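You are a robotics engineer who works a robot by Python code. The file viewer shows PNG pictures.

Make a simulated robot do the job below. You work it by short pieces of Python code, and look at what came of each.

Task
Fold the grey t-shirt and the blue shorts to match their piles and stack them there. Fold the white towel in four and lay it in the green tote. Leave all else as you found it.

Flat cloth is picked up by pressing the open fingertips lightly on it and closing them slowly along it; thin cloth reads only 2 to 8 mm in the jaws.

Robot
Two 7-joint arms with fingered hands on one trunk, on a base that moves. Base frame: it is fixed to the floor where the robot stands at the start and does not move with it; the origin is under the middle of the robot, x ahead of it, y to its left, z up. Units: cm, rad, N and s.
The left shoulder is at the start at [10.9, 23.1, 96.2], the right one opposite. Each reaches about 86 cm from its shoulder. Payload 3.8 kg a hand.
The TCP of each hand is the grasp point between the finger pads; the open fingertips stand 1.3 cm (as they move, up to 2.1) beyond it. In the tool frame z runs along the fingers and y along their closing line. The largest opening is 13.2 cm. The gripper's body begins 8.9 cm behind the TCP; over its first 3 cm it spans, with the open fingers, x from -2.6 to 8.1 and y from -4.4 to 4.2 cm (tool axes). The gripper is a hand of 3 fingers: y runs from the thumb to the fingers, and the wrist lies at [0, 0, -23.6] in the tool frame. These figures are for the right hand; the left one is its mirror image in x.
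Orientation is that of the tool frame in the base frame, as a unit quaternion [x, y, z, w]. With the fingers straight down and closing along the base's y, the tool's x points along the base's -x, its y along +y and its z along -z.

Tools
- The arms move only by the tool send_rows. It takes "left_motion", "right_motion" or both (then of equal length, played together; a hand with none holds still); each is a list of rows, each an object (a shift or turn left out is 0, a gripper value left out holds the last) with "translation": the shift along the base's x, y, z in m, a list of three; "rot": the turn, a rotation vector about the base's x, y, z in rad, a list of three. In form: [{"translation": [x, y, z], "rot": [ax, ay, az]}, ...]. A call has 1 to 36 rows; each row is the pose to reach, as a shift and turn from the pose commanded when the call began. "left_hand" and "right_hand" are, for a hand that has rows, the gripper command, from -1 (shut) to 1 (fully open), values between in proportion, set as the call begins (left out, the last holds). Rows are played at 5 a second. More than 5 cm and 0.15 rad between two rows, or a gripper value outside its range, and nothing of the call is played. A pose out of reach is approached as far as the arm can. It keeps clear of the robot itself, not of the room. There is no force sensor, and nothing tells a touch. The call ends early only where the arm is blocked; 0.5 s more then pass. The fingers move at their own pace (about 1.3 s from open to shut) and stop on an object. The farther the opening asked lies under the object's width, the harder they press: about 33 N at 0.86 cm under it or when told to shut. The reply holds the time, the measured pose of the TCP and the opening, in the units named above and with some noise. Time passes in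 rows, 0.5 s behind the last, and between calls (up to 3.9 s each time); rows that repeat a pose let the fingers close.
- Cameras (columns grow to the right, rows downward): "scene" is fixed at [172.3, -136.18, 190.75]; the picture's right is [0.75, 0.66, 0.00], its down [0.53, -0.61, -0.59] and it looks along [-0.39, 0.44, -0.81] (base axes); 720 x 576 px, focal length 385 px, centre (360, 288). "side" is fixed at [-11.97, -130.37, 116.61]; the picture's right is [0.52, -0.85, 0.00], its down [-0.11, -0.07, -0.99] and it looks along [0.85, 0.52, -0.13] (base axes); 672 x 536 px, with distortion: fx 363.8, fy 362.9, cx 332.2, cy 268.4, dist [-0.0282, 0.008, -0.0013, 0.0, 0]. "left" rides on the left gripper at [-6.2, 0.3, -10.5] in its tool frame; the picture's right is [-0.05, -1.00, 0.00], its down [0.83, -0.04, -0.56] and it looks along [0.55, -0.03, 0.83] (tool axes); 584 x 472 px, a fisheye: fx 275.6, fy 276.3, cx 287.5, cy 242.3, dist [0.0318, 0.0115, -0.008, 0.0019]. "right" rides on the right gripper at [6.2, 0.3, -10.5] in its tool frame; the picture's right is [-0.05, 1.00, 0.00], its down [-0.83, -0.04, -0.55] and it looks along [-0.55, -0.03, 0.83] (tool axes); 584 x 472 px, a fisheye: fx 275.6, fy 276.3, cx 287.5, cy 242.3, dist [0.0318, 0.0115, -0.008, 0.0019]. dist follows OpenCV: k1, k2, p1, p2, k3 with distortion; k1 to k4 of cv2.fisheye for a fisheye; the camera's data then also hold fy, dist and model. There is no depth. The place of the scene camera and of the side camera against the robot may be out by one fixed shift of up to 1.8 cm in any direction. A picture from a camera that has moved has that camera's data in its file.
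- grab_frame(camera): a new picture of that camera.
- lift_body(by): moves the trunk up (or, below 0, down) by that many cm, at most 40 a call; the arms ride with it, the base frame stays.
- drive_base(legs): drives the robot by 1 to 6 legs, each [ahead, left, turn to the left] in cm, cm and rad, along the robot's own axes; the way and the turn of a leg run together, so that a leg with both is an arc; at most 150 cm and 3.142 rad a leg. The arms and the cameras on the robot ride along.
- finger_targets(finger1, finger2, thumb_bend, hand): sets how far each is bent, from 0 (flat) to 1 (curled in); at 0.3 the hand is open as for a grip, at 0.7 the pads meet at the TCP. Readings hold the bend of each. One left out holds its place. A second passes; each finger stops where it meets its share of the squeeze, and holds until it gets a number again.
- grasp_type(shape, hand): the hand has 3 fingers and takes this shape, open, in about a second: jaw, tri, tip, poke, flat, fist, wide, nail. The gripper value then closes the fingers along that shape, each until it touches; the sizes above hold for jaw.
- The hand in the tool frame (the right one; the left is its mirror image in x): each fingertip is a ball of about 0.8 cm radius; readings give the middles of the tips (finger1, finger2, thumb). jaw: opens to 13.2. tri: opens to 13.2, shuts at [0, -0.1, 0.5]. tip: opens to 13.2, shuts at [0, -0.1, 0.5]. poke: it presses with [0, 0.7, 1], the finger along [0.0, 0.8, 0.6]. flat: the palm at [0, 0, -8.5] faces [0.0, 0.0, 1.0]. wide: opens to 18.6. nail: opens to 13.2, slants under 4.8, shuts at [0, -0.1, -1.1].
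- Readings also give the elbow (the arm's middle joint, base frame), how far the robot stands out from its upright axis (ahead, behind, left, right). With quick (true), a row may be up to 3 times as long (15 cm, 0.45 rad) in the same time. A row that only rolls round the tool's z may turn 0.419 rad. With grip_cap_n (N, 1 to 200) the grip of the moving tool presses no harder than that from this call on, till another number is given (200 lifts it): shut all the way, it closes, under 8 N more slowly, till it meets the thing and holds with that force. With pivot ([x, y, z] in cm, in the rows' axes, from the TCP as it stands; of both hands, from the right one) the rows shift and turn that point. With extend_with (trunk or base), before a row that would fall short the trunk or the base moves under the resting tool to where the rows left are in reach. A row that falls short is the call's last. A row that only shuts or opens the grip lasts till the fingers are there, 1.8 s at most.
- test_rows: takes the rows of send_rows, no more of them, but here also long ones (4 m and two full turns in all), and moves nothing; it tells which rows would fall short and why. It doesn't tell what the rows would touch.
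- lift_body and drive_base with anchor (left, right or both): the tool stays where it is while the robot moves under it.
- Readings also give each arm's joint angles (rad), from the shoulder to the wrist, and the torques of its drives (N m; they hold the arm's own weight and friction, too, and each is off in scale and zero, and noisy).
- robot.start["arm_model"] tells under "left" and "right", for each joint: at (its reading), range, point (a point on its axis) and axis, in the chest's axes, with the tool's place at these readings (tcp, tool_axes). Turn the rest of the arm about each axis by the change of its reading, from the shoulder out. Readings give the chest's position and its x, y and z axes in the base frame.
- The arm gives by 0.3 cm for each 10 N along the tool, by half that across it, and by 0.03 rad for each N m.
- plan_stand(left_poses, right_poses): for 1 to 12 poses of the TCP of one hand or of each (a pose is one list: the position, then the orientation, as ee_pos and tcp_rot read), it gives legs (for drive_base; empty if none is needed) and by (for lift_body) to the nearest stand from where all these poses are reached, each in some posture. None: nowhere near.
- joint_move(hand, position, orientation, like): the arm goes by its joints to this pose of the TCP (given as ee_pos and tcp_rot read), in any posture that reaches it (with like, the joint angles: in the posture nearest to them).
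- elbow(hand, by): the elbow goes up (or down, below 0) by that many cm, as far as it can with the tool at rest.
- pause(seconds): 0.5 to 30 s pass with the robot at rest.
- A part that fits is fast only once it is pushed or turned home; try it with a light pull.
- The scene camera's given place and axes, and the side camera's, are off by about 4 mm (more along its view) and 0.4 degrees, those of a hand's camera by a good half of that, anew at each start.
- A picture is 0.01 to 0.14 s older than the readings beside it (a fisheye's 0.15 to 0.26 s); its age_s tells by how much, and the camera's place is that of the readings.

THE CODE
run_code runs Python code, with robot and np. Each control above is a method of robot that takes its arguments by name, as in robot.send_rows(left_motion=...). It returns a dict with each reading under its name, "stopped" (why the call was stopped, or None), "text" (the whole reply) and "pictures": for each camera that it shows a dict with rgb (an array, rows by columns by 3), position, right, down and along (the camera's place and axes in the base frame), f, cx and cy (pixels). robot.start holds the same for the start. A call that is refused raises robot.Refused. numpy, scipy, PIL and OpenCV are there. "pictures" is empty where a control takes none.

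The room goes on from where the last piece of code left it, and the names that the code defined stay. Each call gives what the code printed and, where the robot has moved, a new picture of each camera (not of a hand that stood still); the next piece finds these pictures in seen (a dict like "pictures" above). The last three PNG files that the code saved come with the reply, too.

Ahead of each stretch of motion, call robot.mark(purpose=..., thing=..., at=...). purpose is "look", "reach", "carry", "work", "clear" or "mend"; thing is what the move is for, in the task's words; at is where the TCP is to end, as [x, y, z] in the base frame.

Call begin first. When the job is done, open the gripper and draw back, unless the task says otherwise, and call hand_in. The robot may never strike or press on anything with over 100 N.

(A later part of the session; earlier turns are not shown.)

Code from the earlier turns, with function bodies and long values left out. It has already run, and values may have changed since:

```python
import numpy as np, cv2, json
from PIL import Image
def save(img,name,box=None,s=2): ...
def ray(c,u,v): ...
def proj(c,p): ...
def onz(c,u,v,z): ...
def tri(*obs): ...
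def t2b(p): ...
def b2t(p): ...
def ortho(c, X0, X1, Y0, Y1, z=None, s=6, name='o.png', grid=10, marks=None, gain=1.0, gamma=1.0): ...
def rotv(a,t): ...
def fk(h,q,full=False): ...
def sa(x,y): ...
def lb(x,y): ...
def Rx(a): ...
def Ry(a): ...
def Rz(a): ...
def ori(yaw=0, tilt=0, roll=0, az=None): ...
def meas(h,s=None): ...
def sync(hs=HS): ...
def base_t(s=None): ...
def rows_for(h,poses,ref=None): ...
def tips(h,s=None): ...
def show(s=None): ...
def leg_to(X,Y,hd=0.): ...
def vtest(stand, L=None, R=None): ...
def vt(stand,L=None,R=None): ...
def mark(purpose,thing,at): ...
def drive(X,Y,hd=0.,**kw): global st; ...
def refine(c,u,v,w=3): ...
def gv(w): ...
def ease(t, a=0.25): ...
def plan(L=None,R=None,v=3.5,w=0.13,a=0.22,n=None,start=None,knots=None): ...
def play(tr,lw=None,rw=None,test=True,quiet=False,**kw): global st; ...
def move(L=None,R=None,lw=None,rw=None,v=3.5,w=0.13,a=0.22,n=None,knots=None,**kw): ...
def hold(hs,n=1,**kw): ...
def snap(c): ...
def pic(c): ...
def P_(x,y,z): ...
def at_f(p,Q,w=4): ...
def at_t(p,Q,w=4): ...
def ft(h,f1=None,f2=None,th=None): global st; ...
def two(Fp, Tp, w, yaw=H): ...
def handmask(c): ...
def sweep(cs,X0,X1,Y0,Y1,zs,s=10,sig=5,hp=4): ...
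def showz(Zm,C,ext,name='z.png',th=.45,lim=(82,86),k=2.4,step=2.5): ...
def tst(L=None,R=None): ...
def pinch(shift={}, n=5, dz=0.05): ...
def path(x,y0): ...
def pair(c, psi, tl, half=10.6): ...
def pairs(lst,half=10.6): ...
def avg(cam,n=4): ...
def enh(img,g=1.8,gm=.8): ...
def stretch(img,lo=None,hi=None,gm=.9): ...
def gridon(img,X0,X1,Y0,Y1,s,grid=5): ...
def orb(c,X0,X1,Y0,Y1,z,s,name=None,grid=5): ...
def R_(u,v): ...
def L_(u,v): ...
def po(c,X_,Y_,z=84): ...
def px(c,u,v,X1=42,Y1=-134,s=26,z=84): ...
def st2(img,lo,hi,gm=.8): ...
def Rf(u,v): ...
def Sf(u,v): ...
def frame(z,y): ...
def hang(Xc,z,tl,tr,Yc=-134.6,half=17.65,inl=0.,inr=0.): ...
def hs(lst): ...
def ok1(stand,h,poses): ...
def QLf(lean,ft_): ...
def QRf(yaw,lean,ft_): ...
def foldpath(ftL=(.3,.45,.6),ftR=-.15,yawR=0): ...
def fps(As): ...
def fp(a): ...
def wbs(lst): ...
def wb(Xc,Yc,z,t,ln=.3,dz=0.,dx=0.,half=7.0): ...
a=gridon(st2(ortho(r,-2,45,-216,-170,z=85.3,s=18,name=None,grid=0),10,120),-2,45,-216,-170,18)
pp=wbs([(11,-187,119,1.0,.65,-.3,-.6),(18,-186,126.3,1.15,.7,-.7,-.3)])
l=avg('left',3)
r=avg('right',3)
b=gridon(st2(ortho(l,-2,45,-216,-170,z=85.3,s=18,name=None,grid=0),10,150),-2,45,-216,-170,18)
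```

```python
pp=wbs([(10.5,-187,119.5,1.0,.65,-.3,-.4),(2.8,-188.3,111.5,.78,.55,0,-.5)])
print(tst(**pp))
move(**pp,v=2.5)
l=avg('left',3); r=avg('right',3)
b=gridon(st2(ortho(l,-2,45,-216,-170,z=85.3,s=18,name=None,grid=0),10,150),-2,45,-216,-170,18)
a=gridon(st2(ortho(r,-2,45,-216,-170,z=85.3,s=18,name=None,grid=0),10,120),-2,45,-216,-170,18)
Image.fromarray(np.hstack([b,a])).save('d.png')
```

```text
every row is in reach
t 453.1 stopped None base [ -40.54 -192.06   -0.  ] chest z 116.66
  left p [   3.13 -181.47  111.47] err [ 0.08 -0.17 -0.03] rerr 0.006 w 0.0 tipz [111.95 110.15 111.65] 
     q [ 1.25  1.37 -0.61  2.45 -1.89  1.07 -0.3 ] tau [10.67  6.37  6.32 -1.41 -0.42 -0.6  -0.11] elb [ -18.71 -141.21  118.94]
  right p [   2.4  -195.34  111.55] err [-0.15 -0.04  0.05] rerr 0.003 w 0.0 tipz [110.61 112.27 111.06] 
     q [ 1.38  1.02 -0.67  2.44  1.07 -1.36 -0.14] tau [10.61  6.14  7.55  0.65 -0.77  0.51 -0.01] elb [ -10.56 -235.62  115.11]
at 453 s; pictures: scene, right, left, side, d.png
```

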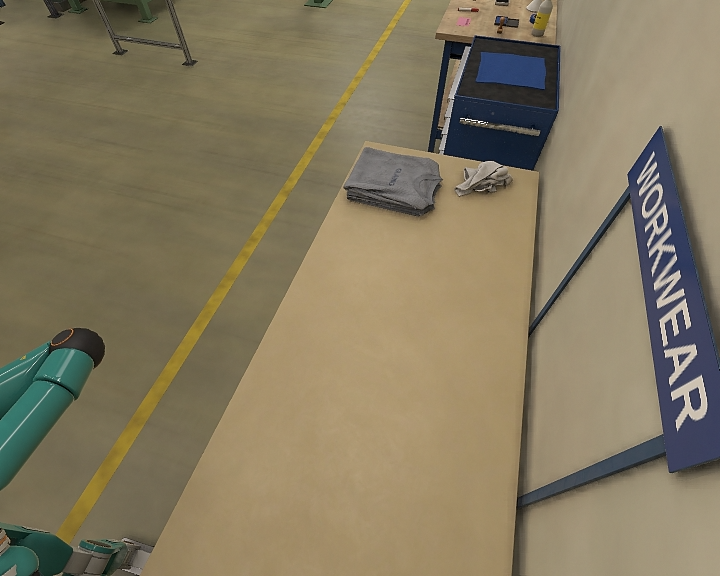

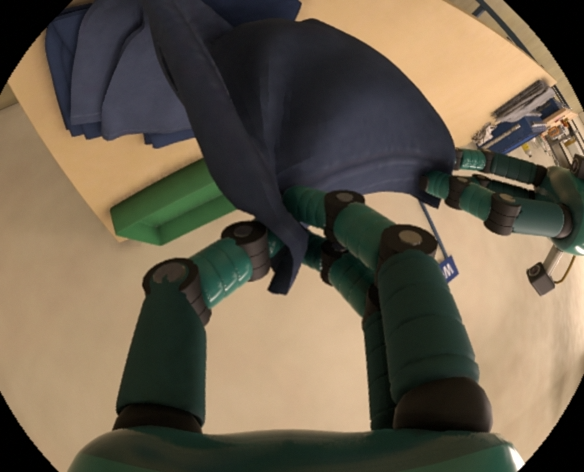

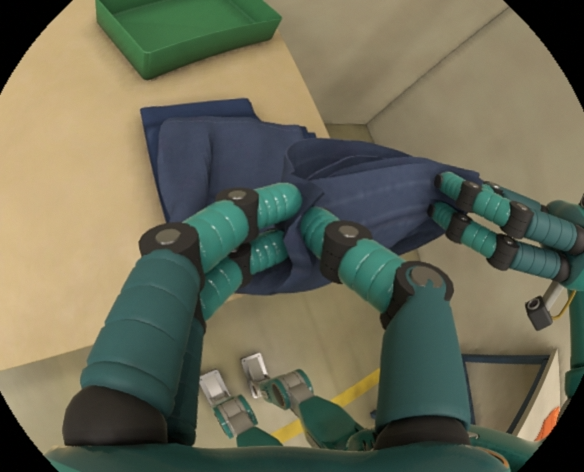

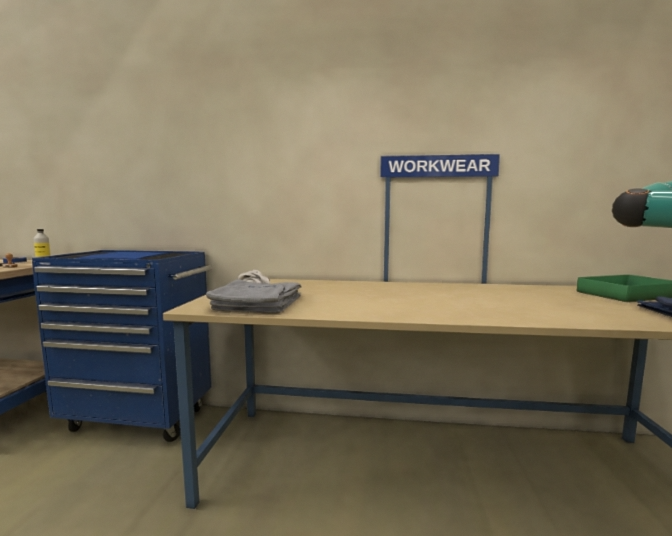

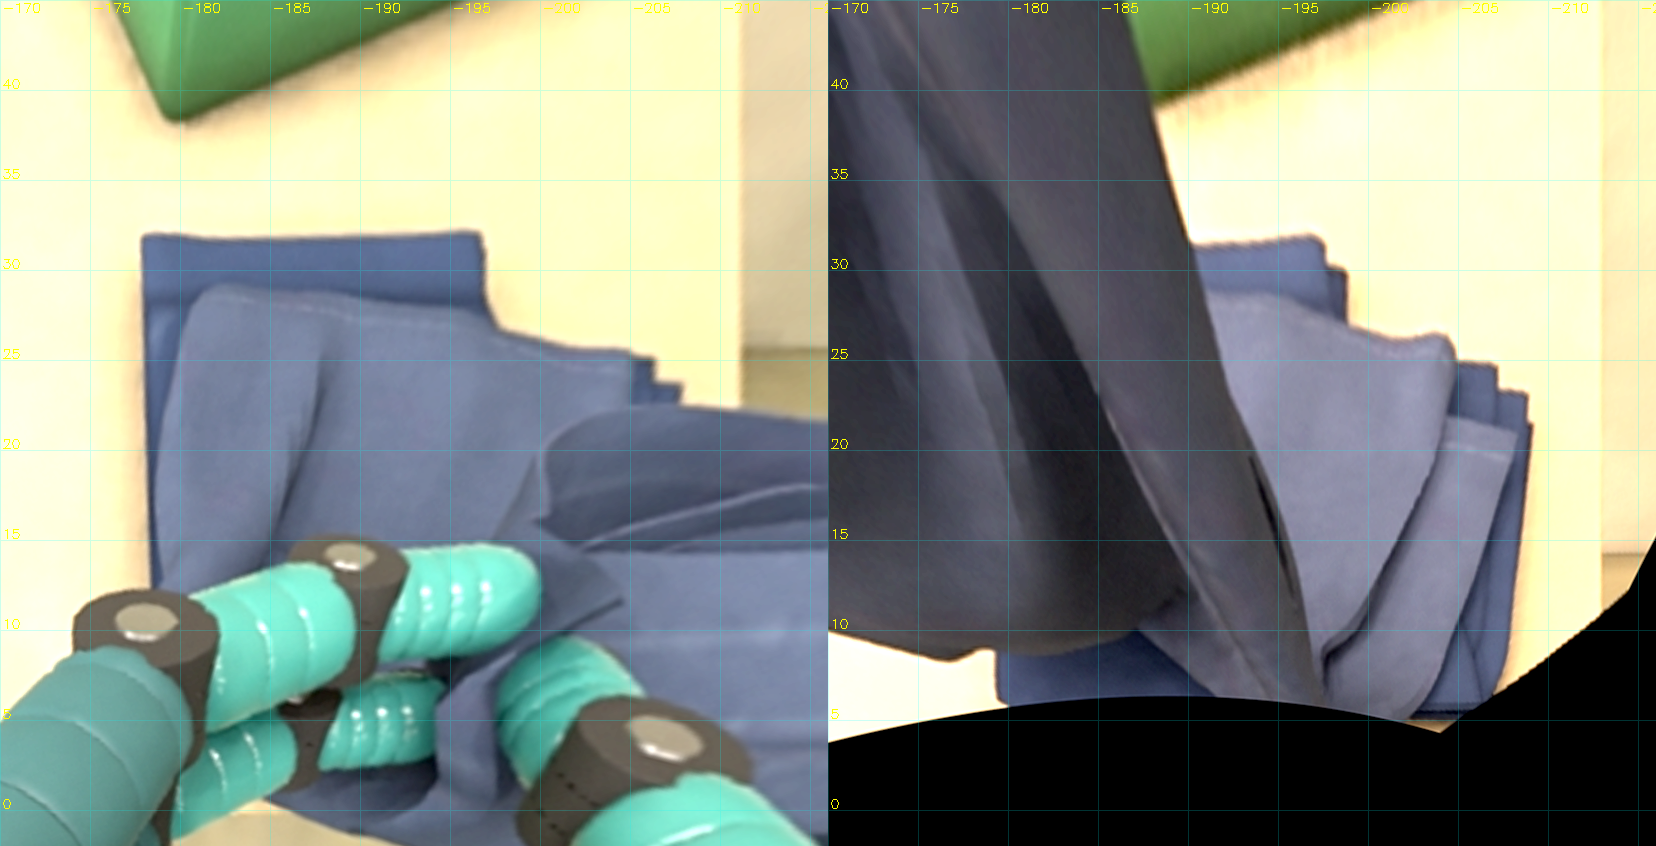

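```python
pp=wbs([(14,-191,120,1.0,.65,-.6,-.8),(26,-195,128.5,1.2,.7,-1.5,-1.2),(35,-199.5,133,1.3,.75,-2,-1.6)])
p2=wbs([(35,-199,129,1.3,.75,-1.9,-1.6),(34,-196,126.3,1.25,.75,-1.7,-1.4),(29.5,-191.5,123,1.2,.72,-1.2,-1.0),(19,-188.5,117.5,1.1,.7,-.6,-.6),(3,-189,110.5,.76,.55,0,-.4)])
print(tst(pp['L']+p2['L'],pp['R']+p2['R']))
mark('mend','blue shorts',(3,-189,110.5))
move(**pp,v=3,quiet=True)
r=pic('right'); l=pic('left')
Image.fromarray(np.hstack([st2(l['rgb'],10,150),st2(r['rgb'],10,130)])).resize((1752,708)).save('b.png')
```

```text
every row is in reach
at 458 s; pictures: scene, right, left, side, b.png
```

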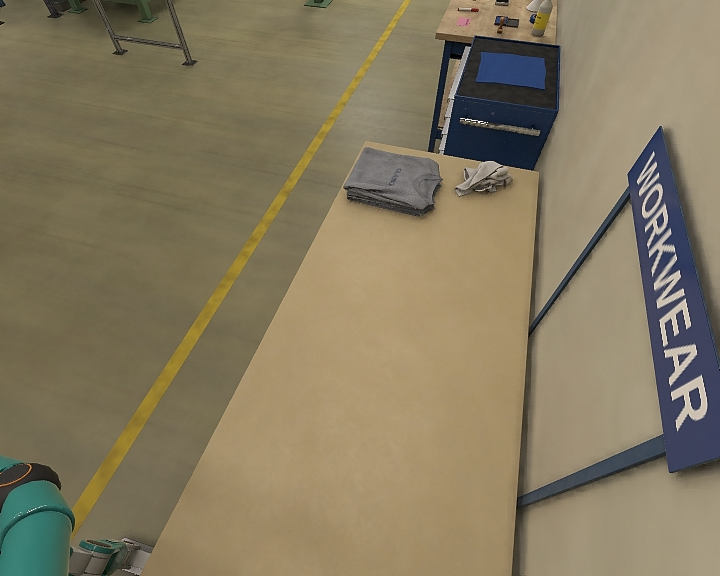

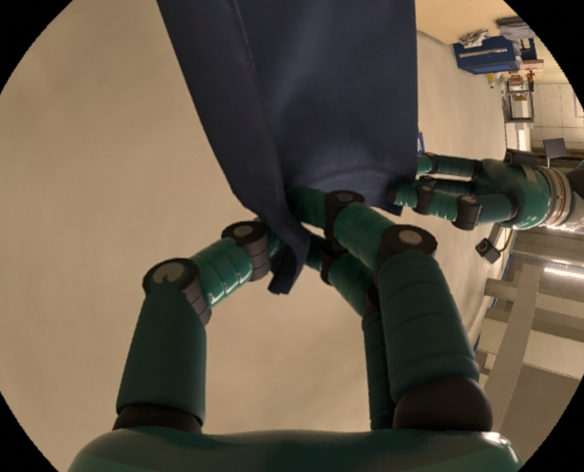

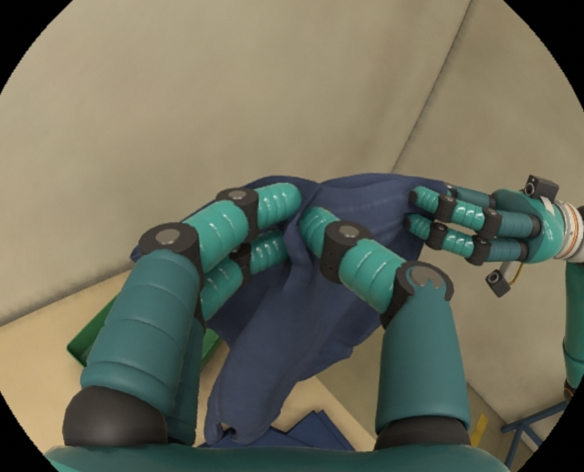

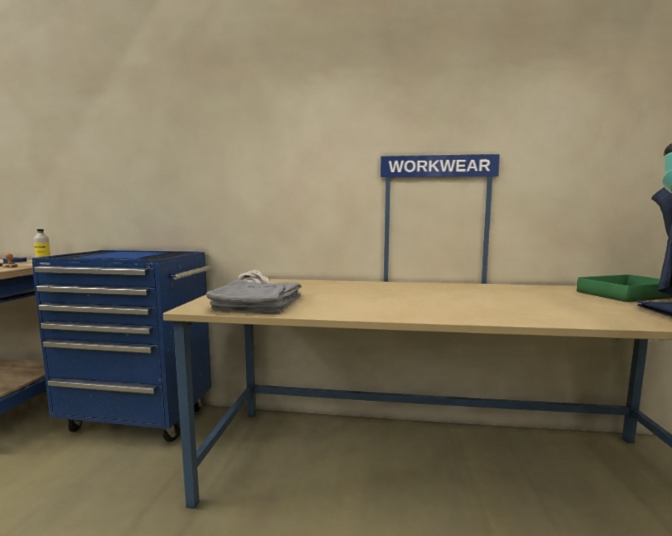

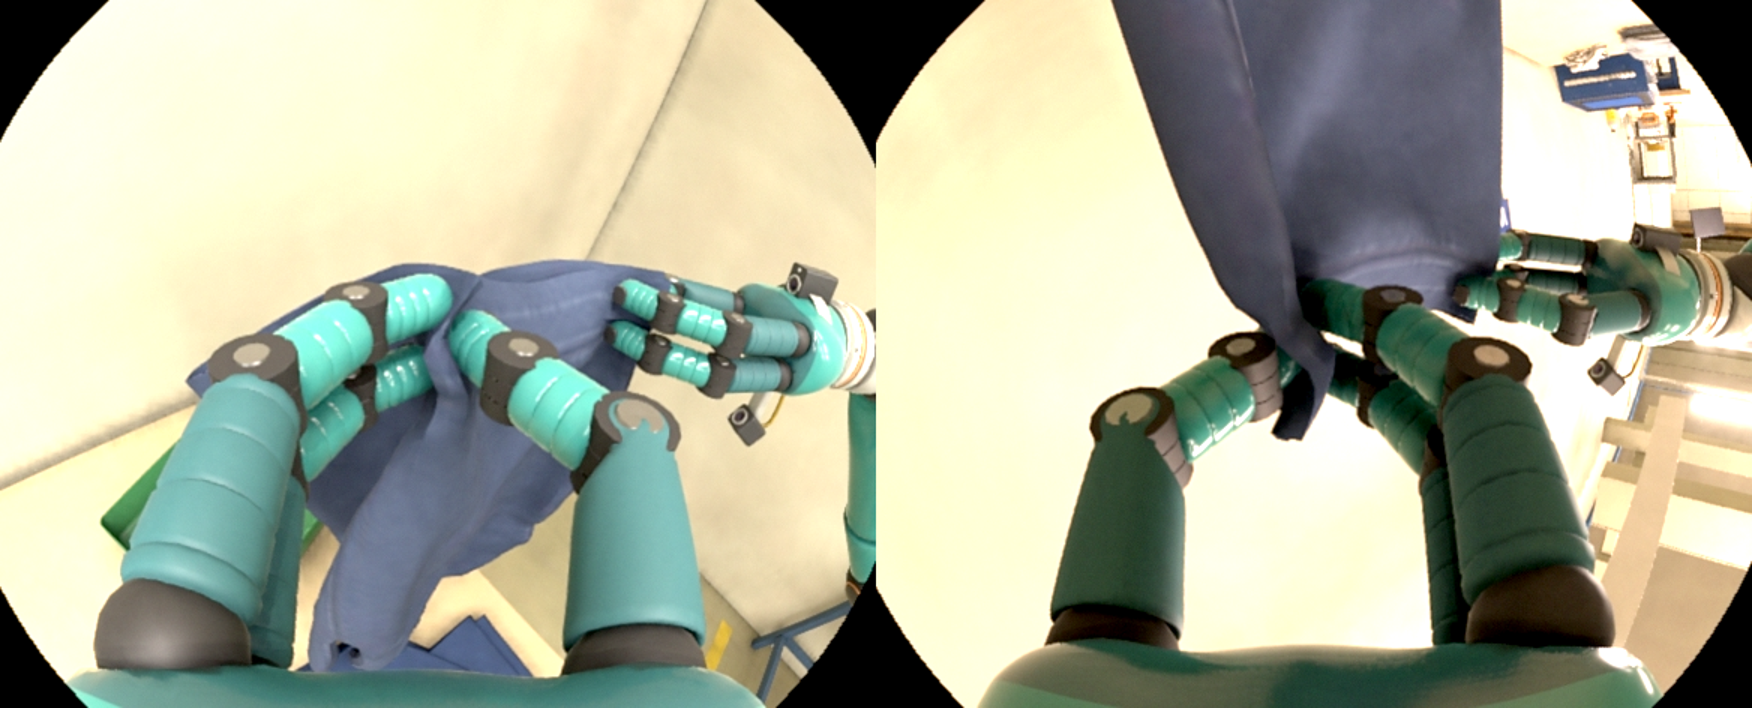

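```python
pp=wbs([(29,-196,141,1.3,.6,-1,-.5)])
print(tst(**pp))
mark('mend','blue shorts',(29,-135,141))
move(**pp,v=2.5,quiet=True)
l=pic('left'); save(st2(l['rgb'],10,150),'b.png',None,1.5); save(st2(pic('side')['rgb'],10,110),'c.png',(572,150,672,335),5)
```

```text
every row is in reach
at 465 s; pictures: scene, right, left, side, b.png, c.png
```

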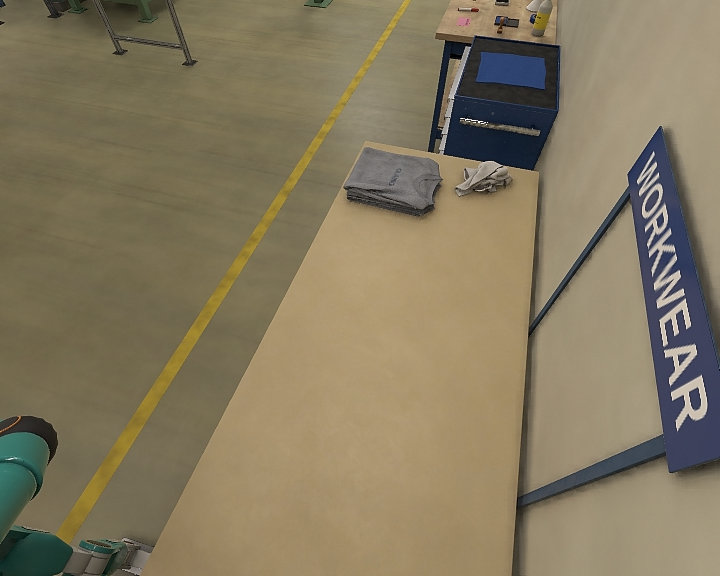

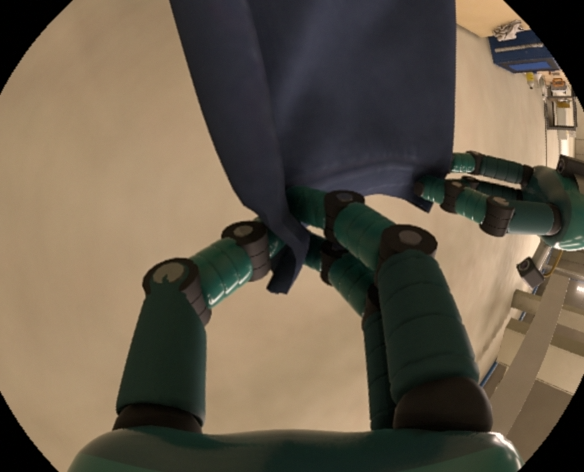

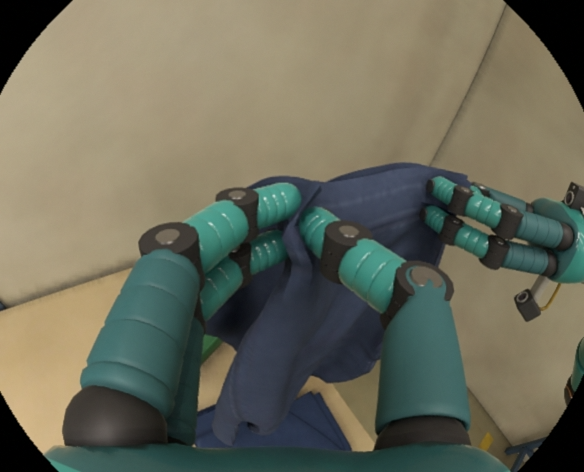

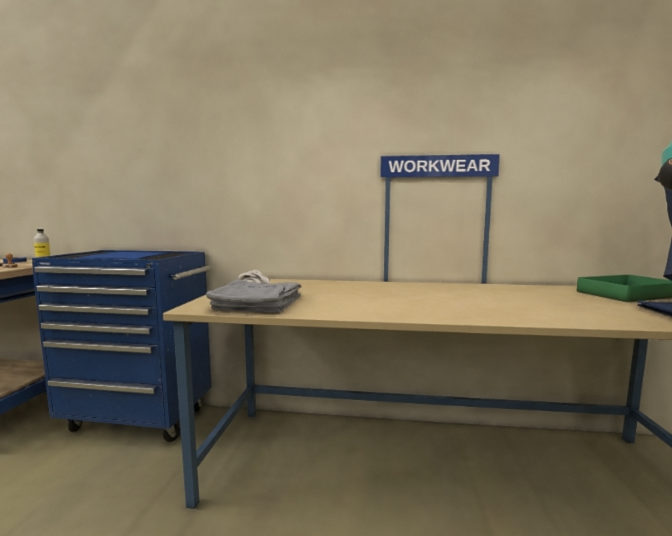

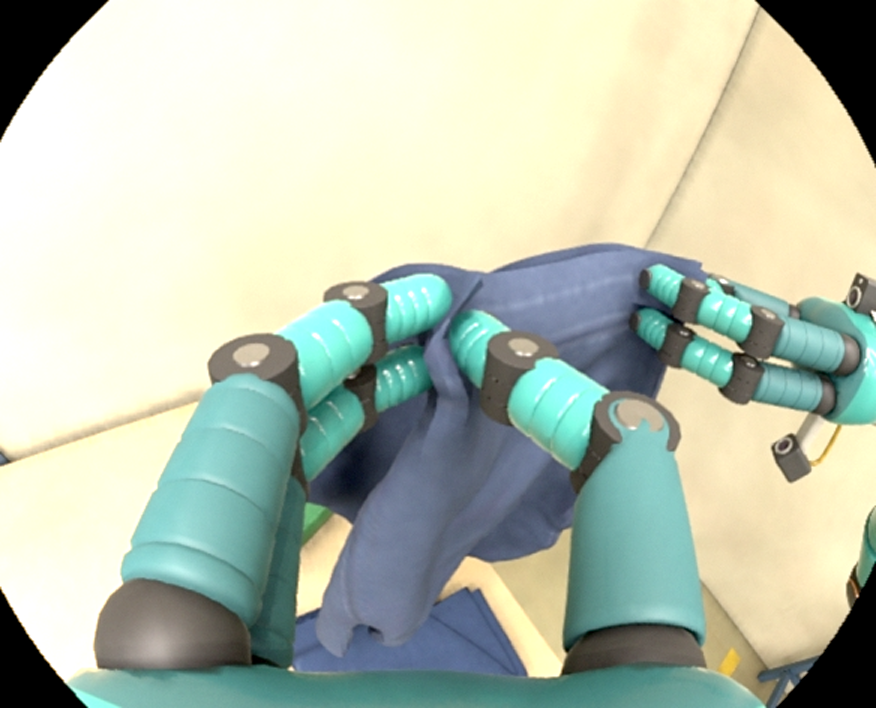

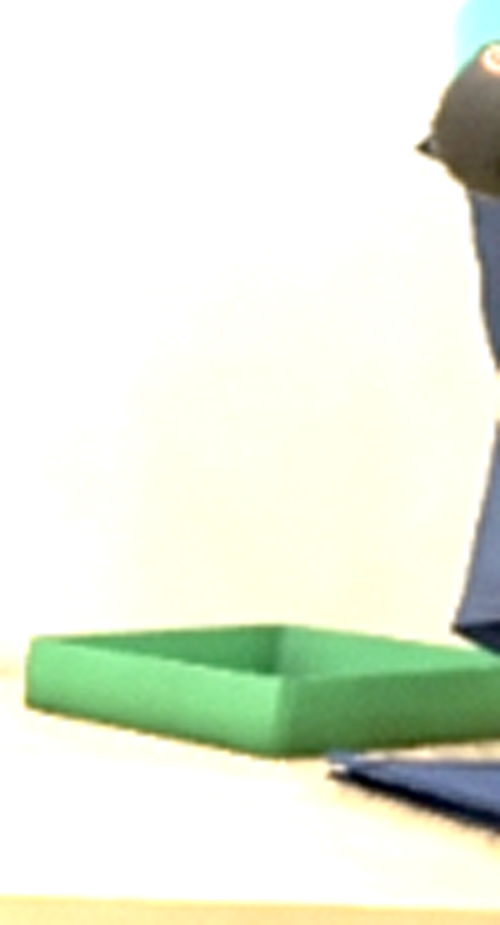

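```python
st=robot.drive_base(legs=[[0,30,0],[17,34,0]]); sync(); show()
sc=avg('scene',3); save(st2(sc['rgb'],10,100),'a.png',(300,260,480,500),4); save(st2(avg('side',3)['rgb'],10,110),'c.png',(440,130,600,320),5)
```

```text
t 475.9 stopped None base [ -23.43 -128.56    0.  ] chest z 116.77
  left p [  46.22 -125.53  141.54] err [0. 0. 0.] rerr 0.000 w 0.0 tipz [142.56 140.25 141.61] 
     q [ 1.95  0.8  -0.77  1.18 -1.87  0.92 -1.14] tau [18.45  5.08  6.61  0.36 -0.31 -1.14 -0.12] elb [ 10.34 -95.87 128.49]
  right p [  45.34 -139.53  140.68] err [0. 0. 0.] rerr 0.000 w 0.0 tipz [139.49 141.83 140.49] 
     q [ 1.8   0.93 -0.61  1.28  1.33 -0.97 -1.25] tau [15.26  4.79  6.83  1.72 -0.35  1.09 -0.09] elb [   8.74 -166.37  125.96]
at 477 s; pictures: scene, right, left, side, a.png, c.png
```

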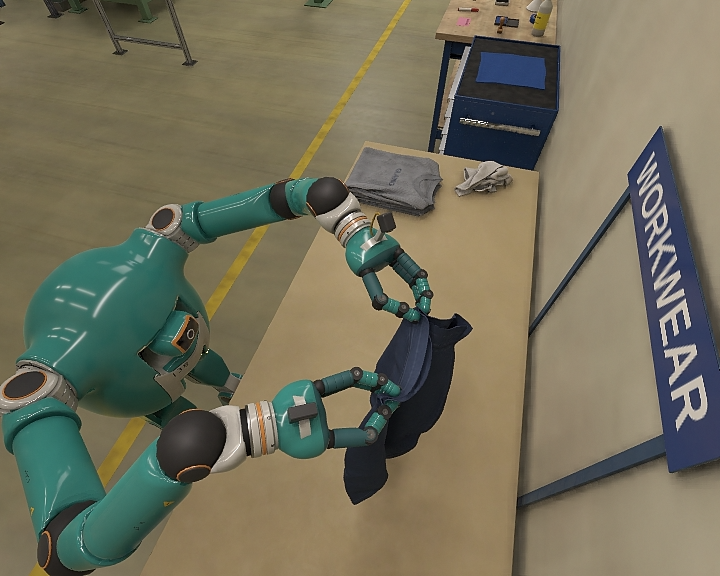

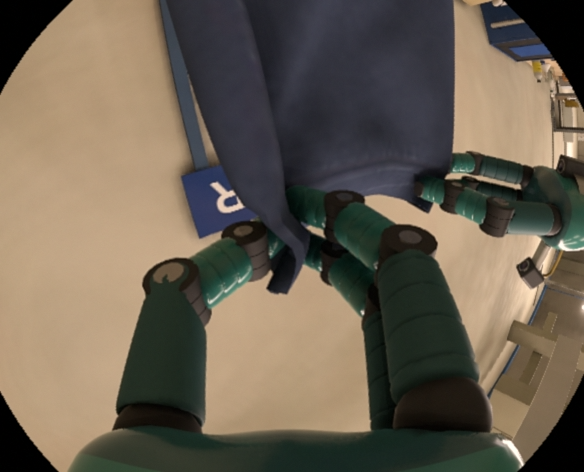

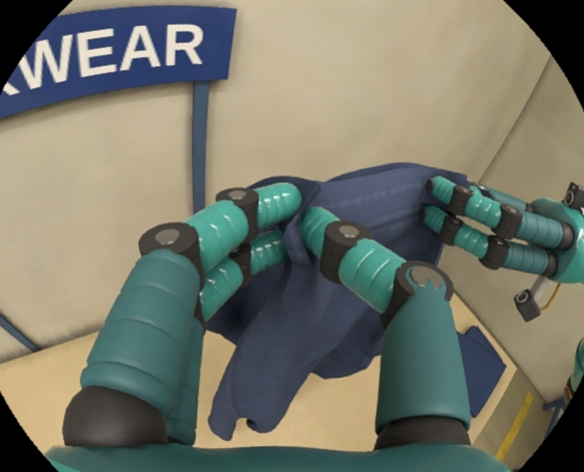

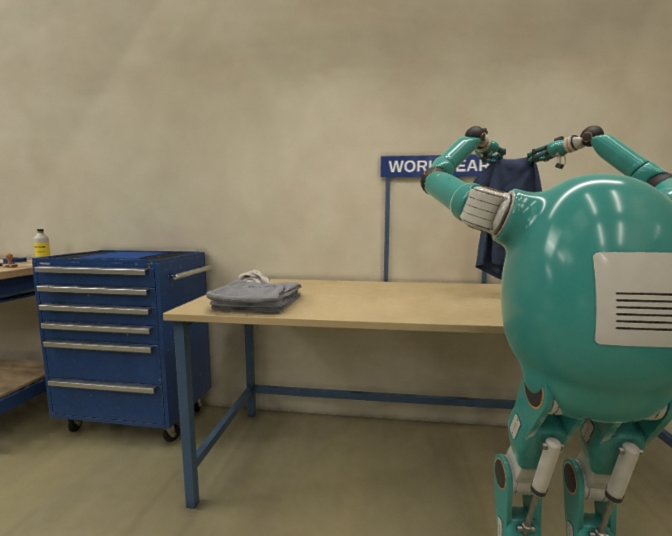

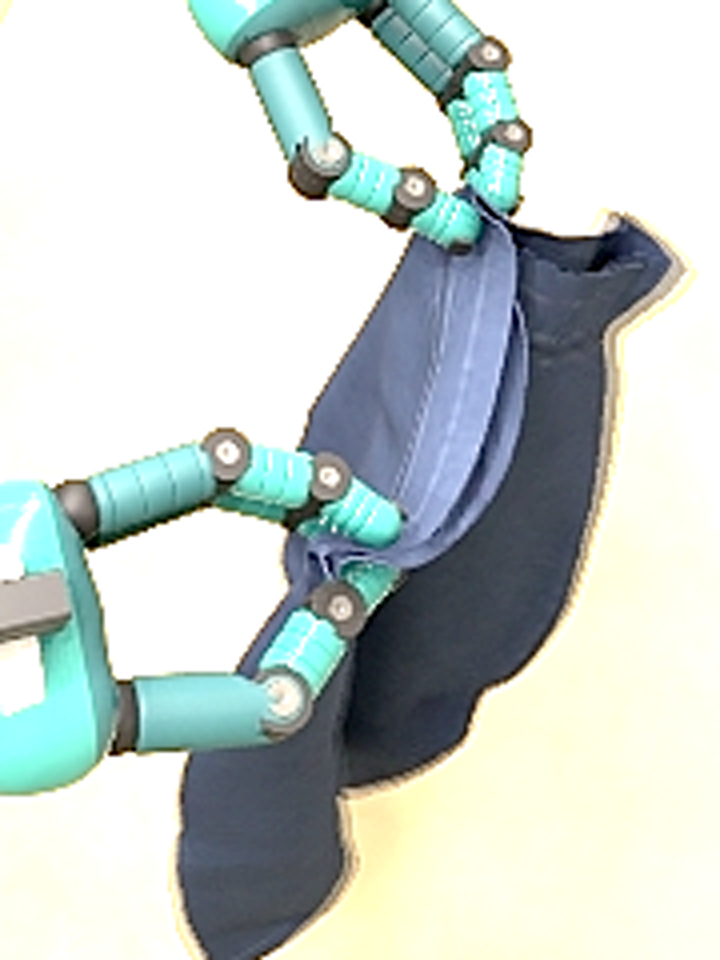

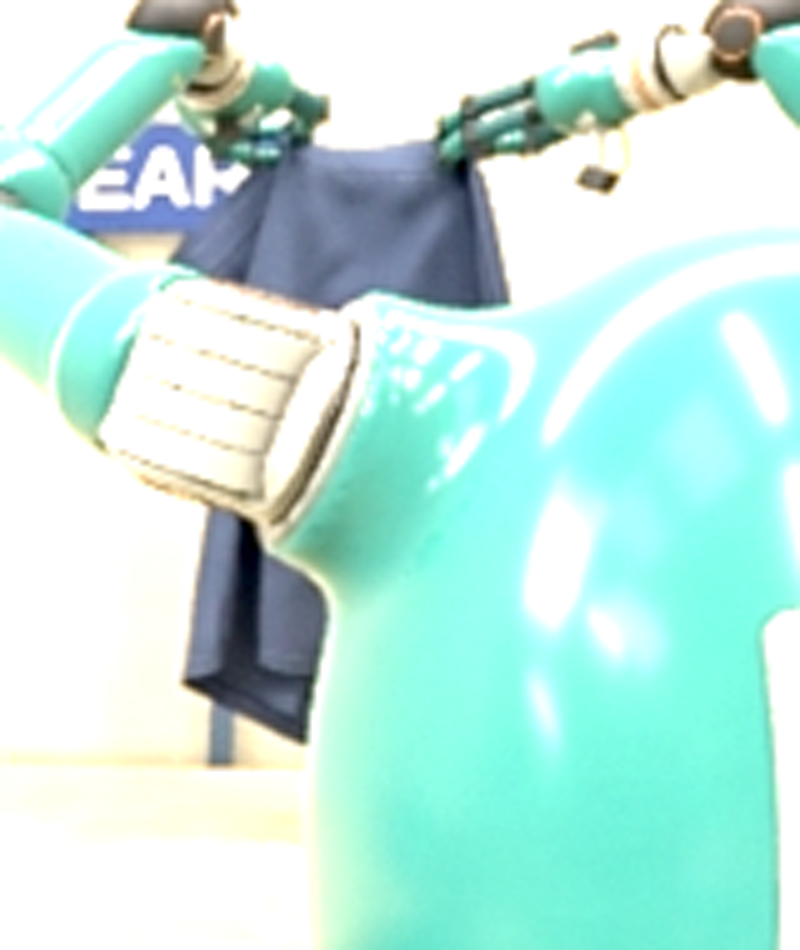

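```python
pp=wbs([(51,-139,135,1.3,.65,-1.5,-1),(52,-138,128.5,1.3,.72,-1.6,-1.2),(49,-133,124,1.25,.72,-1.2,-1),(39,-129,118,1.15,.7,-.6,-.6),(24,-128.5,110,.95,.6,0,-.3)])
print(tst(**pp))
mark('mend','blue shorts',(-3,-128.5,86.5))
move(**pp,v=3,quiet=True)
sc=avg('scene',3); orb(sc,15,70,-162,-102,83,14,'a.png')
r=pic('right'); save(st2(r['rgb'],10,120),'b.png',None,1.5)
```

```text
every row is in reach
at 487 s; pictures: scene, right, left, side, a.png, b.png
```

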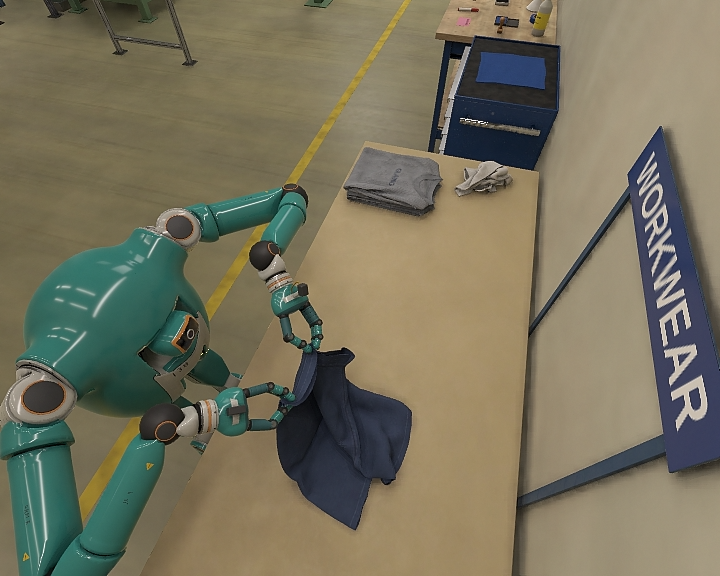

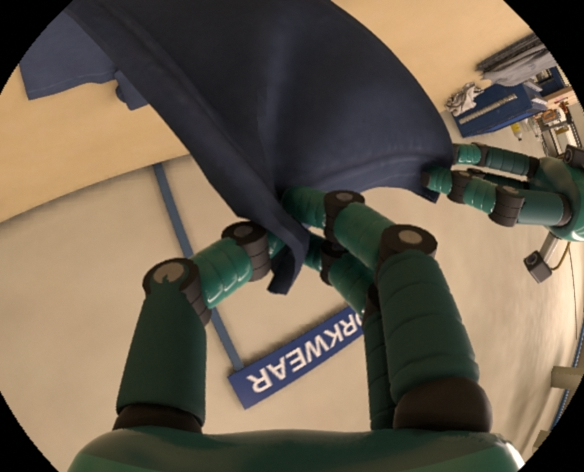

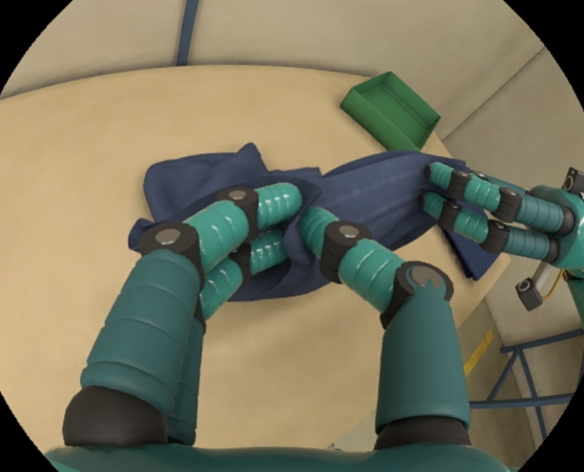

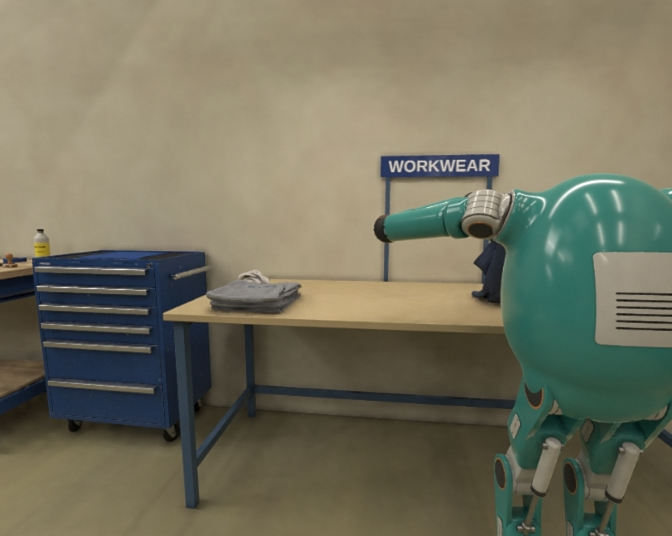

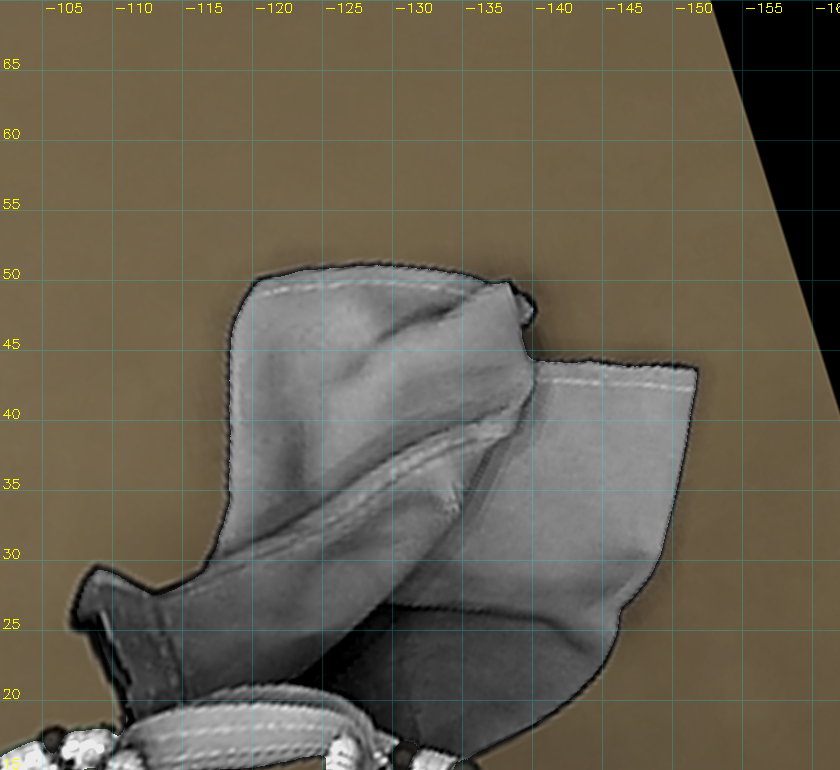

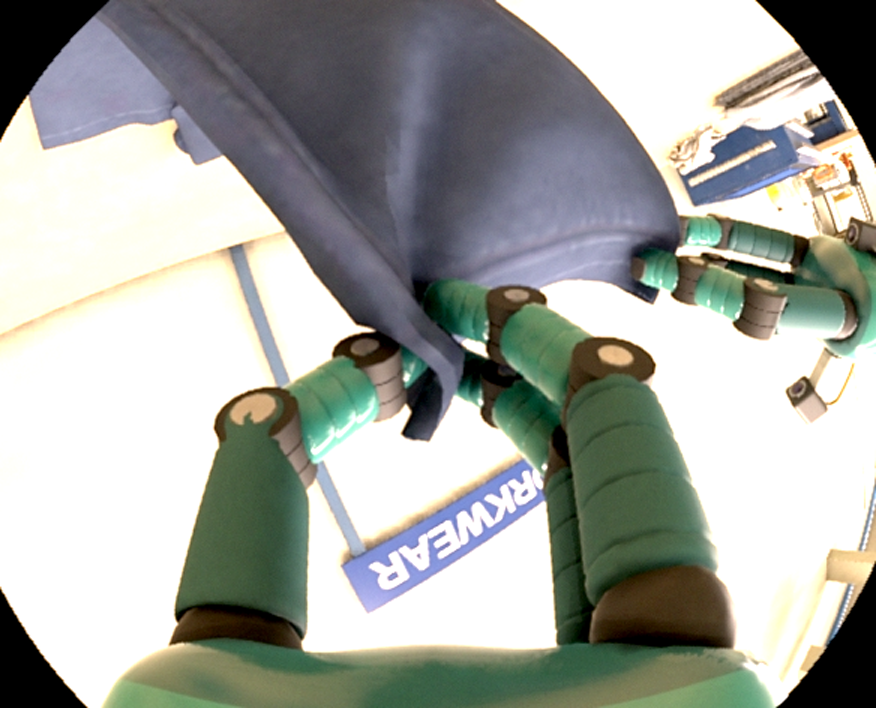

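```python
drive(-45,-129,0,anchor='both')
pp=wbs([(12,-129,102,1.1,.65,0,-.3),(3,-129.5,93,1.25,.7,0,-.2),(-2.6,-130,86.5,1.35,.7,0,0)])
print(tst(**pp))
move(**pp,v=2.6)
sc=avg('scene',4); orb(sc,-10,58,-162,-100,83,14,'a.png')
Image.fromarray(np.hstack([st2(pic('left')['rgb'],10,150),st2(pic('right')['rgb'],10,130)])).resize((1752,708)).save('b.png')
```

```text
t 491.9 stopped None base [ -44.46 -129.04   -0.  ] chest z 116.72
  left p [  24.24 -121.55  110.06] err [0. 0. 0.] rerr 0.000 w 0.0 tipz [110.74 108.73 110.24] 
     q [ 1.39  0.89 -0.8   1.52 -1.93  0.8  -0.99] tau [17.06  6.62  8.08  1.58 -0.2  -0.91 -0.08] elb [-12.8  -88.43 113.37]
  right p [  24.23 -135.52  109.87] err [0. 0. 0.] rerr 0.000 w 0.0 tipz [108.83 110.77 109.46] 
     q [ 1.35  0.83 -0.7   1.51  1.15 -0.87 -1.01] tau [15.94  5.97  8.26  3.62 -0.31  0.86  0.09] elb [ -12.91 -167.84  111.48]
every row is in reach
t 496.3 stopped None base [ -44.46 -129.04   -0.  ] chest z 116.8
  left p [  -2.6  -122.92   86.51] err [-0.    0.08  0.01] rerr 0.008 w 0.0 tipz [87.55 85.24 86.6 ] 
     q [ 0.07  0.53 -0.48  2.16 -2.69  0.35 -1.49] tau [ 3.39  3.16  2.27  5.84  0.07 -0.75 -0.07] elb [-43.5  -89.6   87.33]
  right p [  -2.72 -137.05   86.54] err [-0.12 -0.05  0.04] rerr 0.006 w 0.0 tipz [85.35 87.7  86.38] 
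     q [ 0.15  0.76 -0.6   2.18 -0.01 -0.27 -0.85] tau [ 3.99  5.18  5.19  6.88 -0.25  0.78 -0.04] elb [ -41.05 -173.95   91.47]
at 496 s; pictures: scene, right, left, side, a.png, b.png
```

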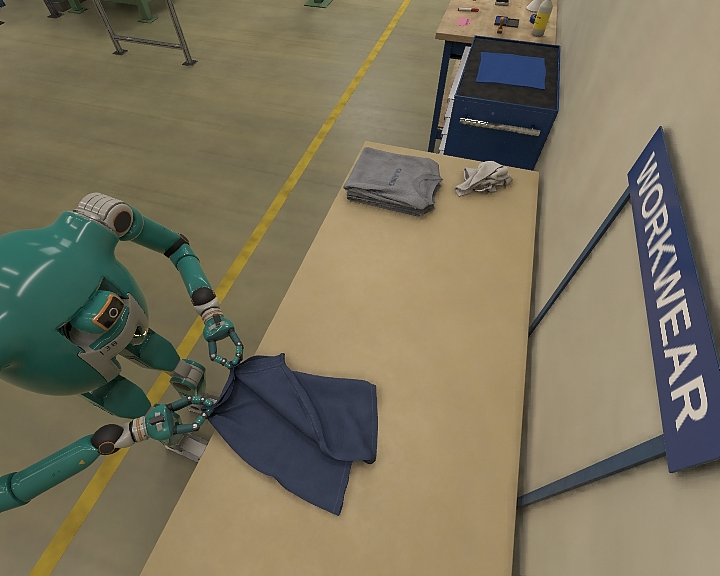

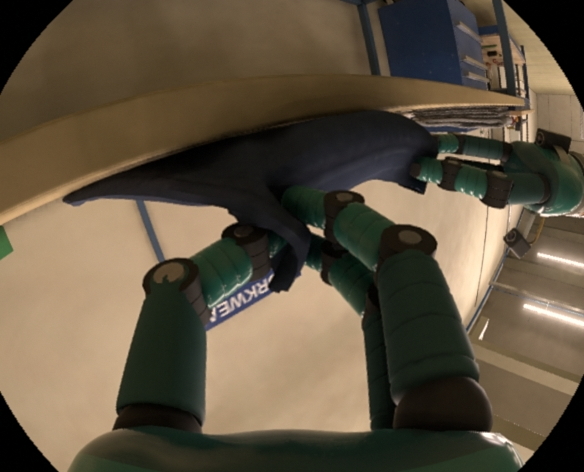

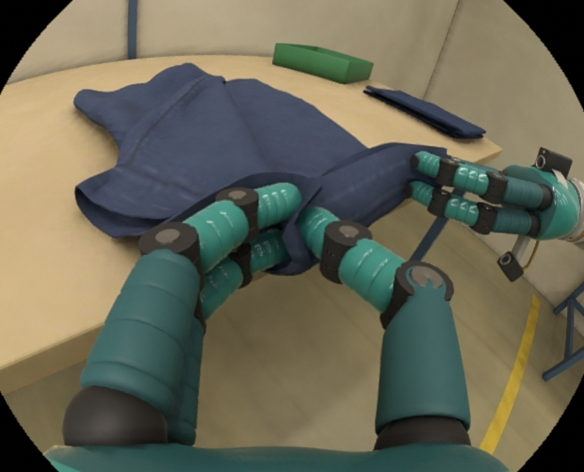

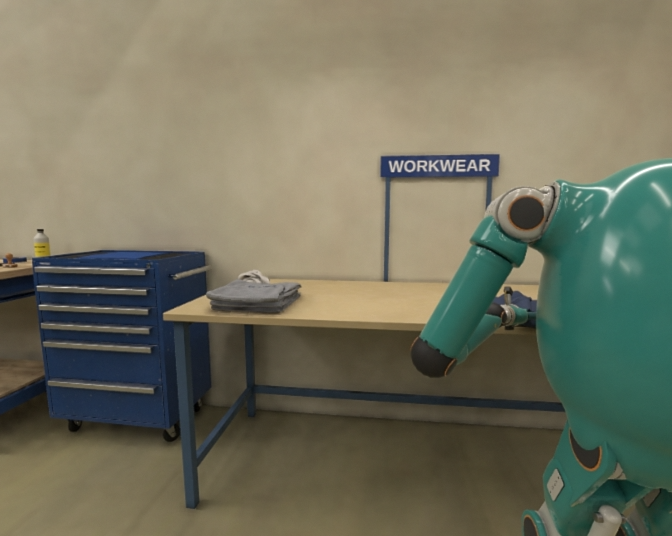

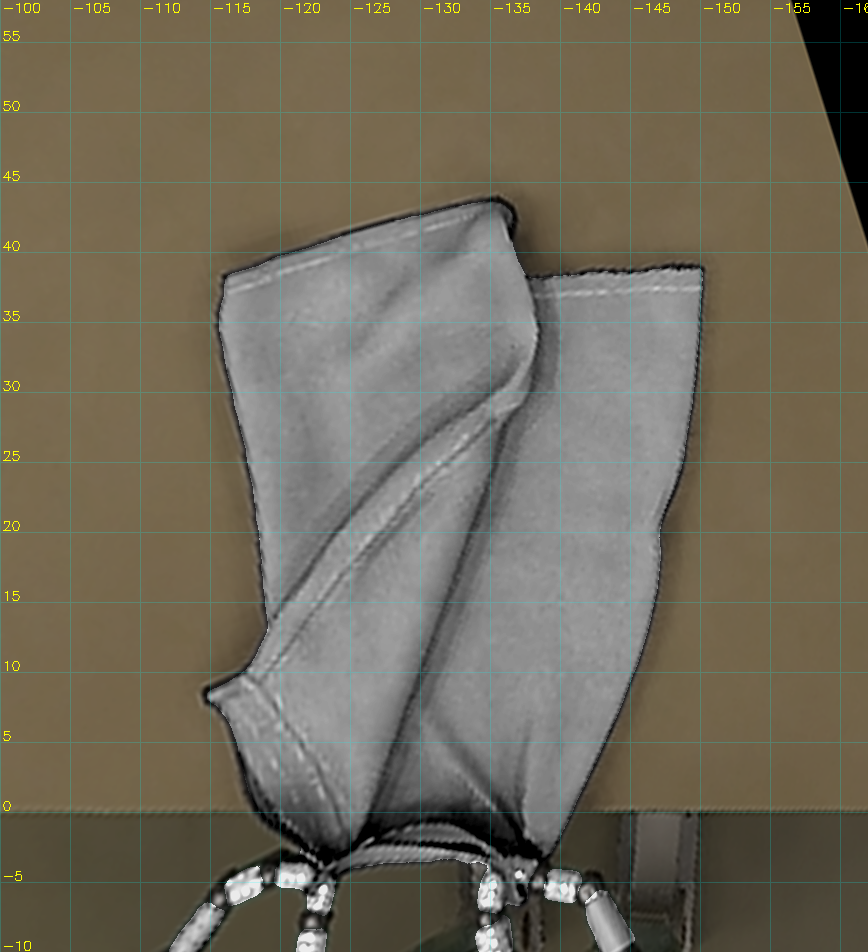

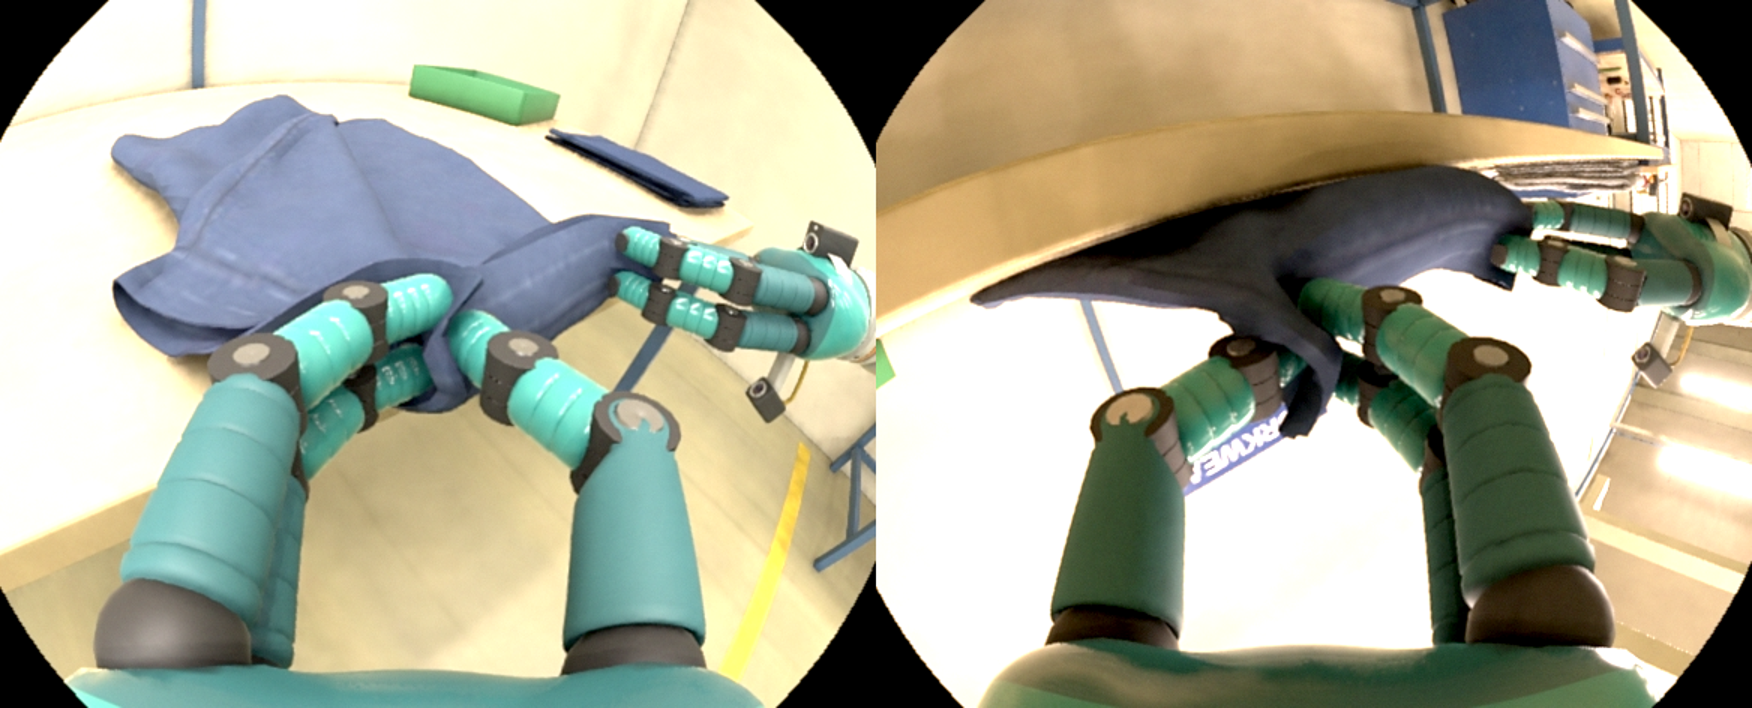

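```python
def wb2(Xc,Yc,z,t,ln,half): return wb(Xc,Yc,z,t,ln,0,0,half)
w=[wb2(-4.2,-130,86.0,1.35,.7,7.6),wb2(-6.5,-130,86,1.3,.75,10),wb2(-6.5,-130,89,1.15,.7,14)]
Lp=[x[0] for x in w]+[(P_(0,-112,95),ori(.5,.55,az=-.2))]
Rp=[x[1] for x in w]+[(P_(8,-146,98),ori(.3,.5,az=.3))]
print(tst(Lp,Rp))
mark('clear','blue shorts',(0,-112,95))
hold(['left','right'],1,lw=4.5,rw=4.5,quiet=True)
move(Lp,Rp,v=2.6)
sc=avg('scene',4); sc_s7=sc; orb(sc,-10,50,-162,-102,83,15,'a.png')
l_s7=avg('left',3); r_s7=avg('right',3)
Image.fromarray(np.hstack([st2(l_s7['rgb'],10,150),st2(r_s7['rgb'],10,130)])).resize((1752,708)).save('b.png')
```

```text
left hand would fall short: row 4 (row 4: joint 4 at its end (1 is at the shoulder); short by 6.6 cm and 0.75 rad; another posture of the arm reaches the last pose; with extend_with the robot looks for a place from which the rows are in reach)
NOT PLAYED: left hand would fall short: row 8, 9, 10, 11, 12, 13, 14, 15, 16 (row 8: joint 4 at its end (1 is at the shoulder); short by 0.7 cm and 0.07 rad; another posture of the arm reaches the last pose; with extend_with the robot looks for a place from which the rows are in reach)
left fingertips at the last pose, as now bent (base frame): [[109.3, -109.9, 93.9], [108.1, -111.8, 93.0], [113.1, -114.8, 95.7]]
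right fingertips at the last pose, as now bent (base frame): [[128.9, -138.8, 97.0], [130.5, -137.5, 98.2], [133.8, -142.9, 97.7]]
Traceback (most recent call last):
  File "code156", line 8, in <module>
    move(Lp,Rp,v=2.6)
    ~~~~^^^^^^^^^^^^^
  File "code13", line 47, in move
    play(plan(L,R,v,w,a,n,knots=knots),lw,rw,**kw)
    ~~~~^^^^^^^^^^^^^^^^^^^^^^^^^^^^^^^^^^^^^^^^^^
  File "code13", line 35, in play
    print('NOT PLAYED:',t); raise RuntimeError('out of reach')
                            ^^^^^^^^^^^^^^^^^^^^^^^^^^^^^^^^^^
RuntimeError: out of reach
at 498 s; pictures: scene, right, left, side
```

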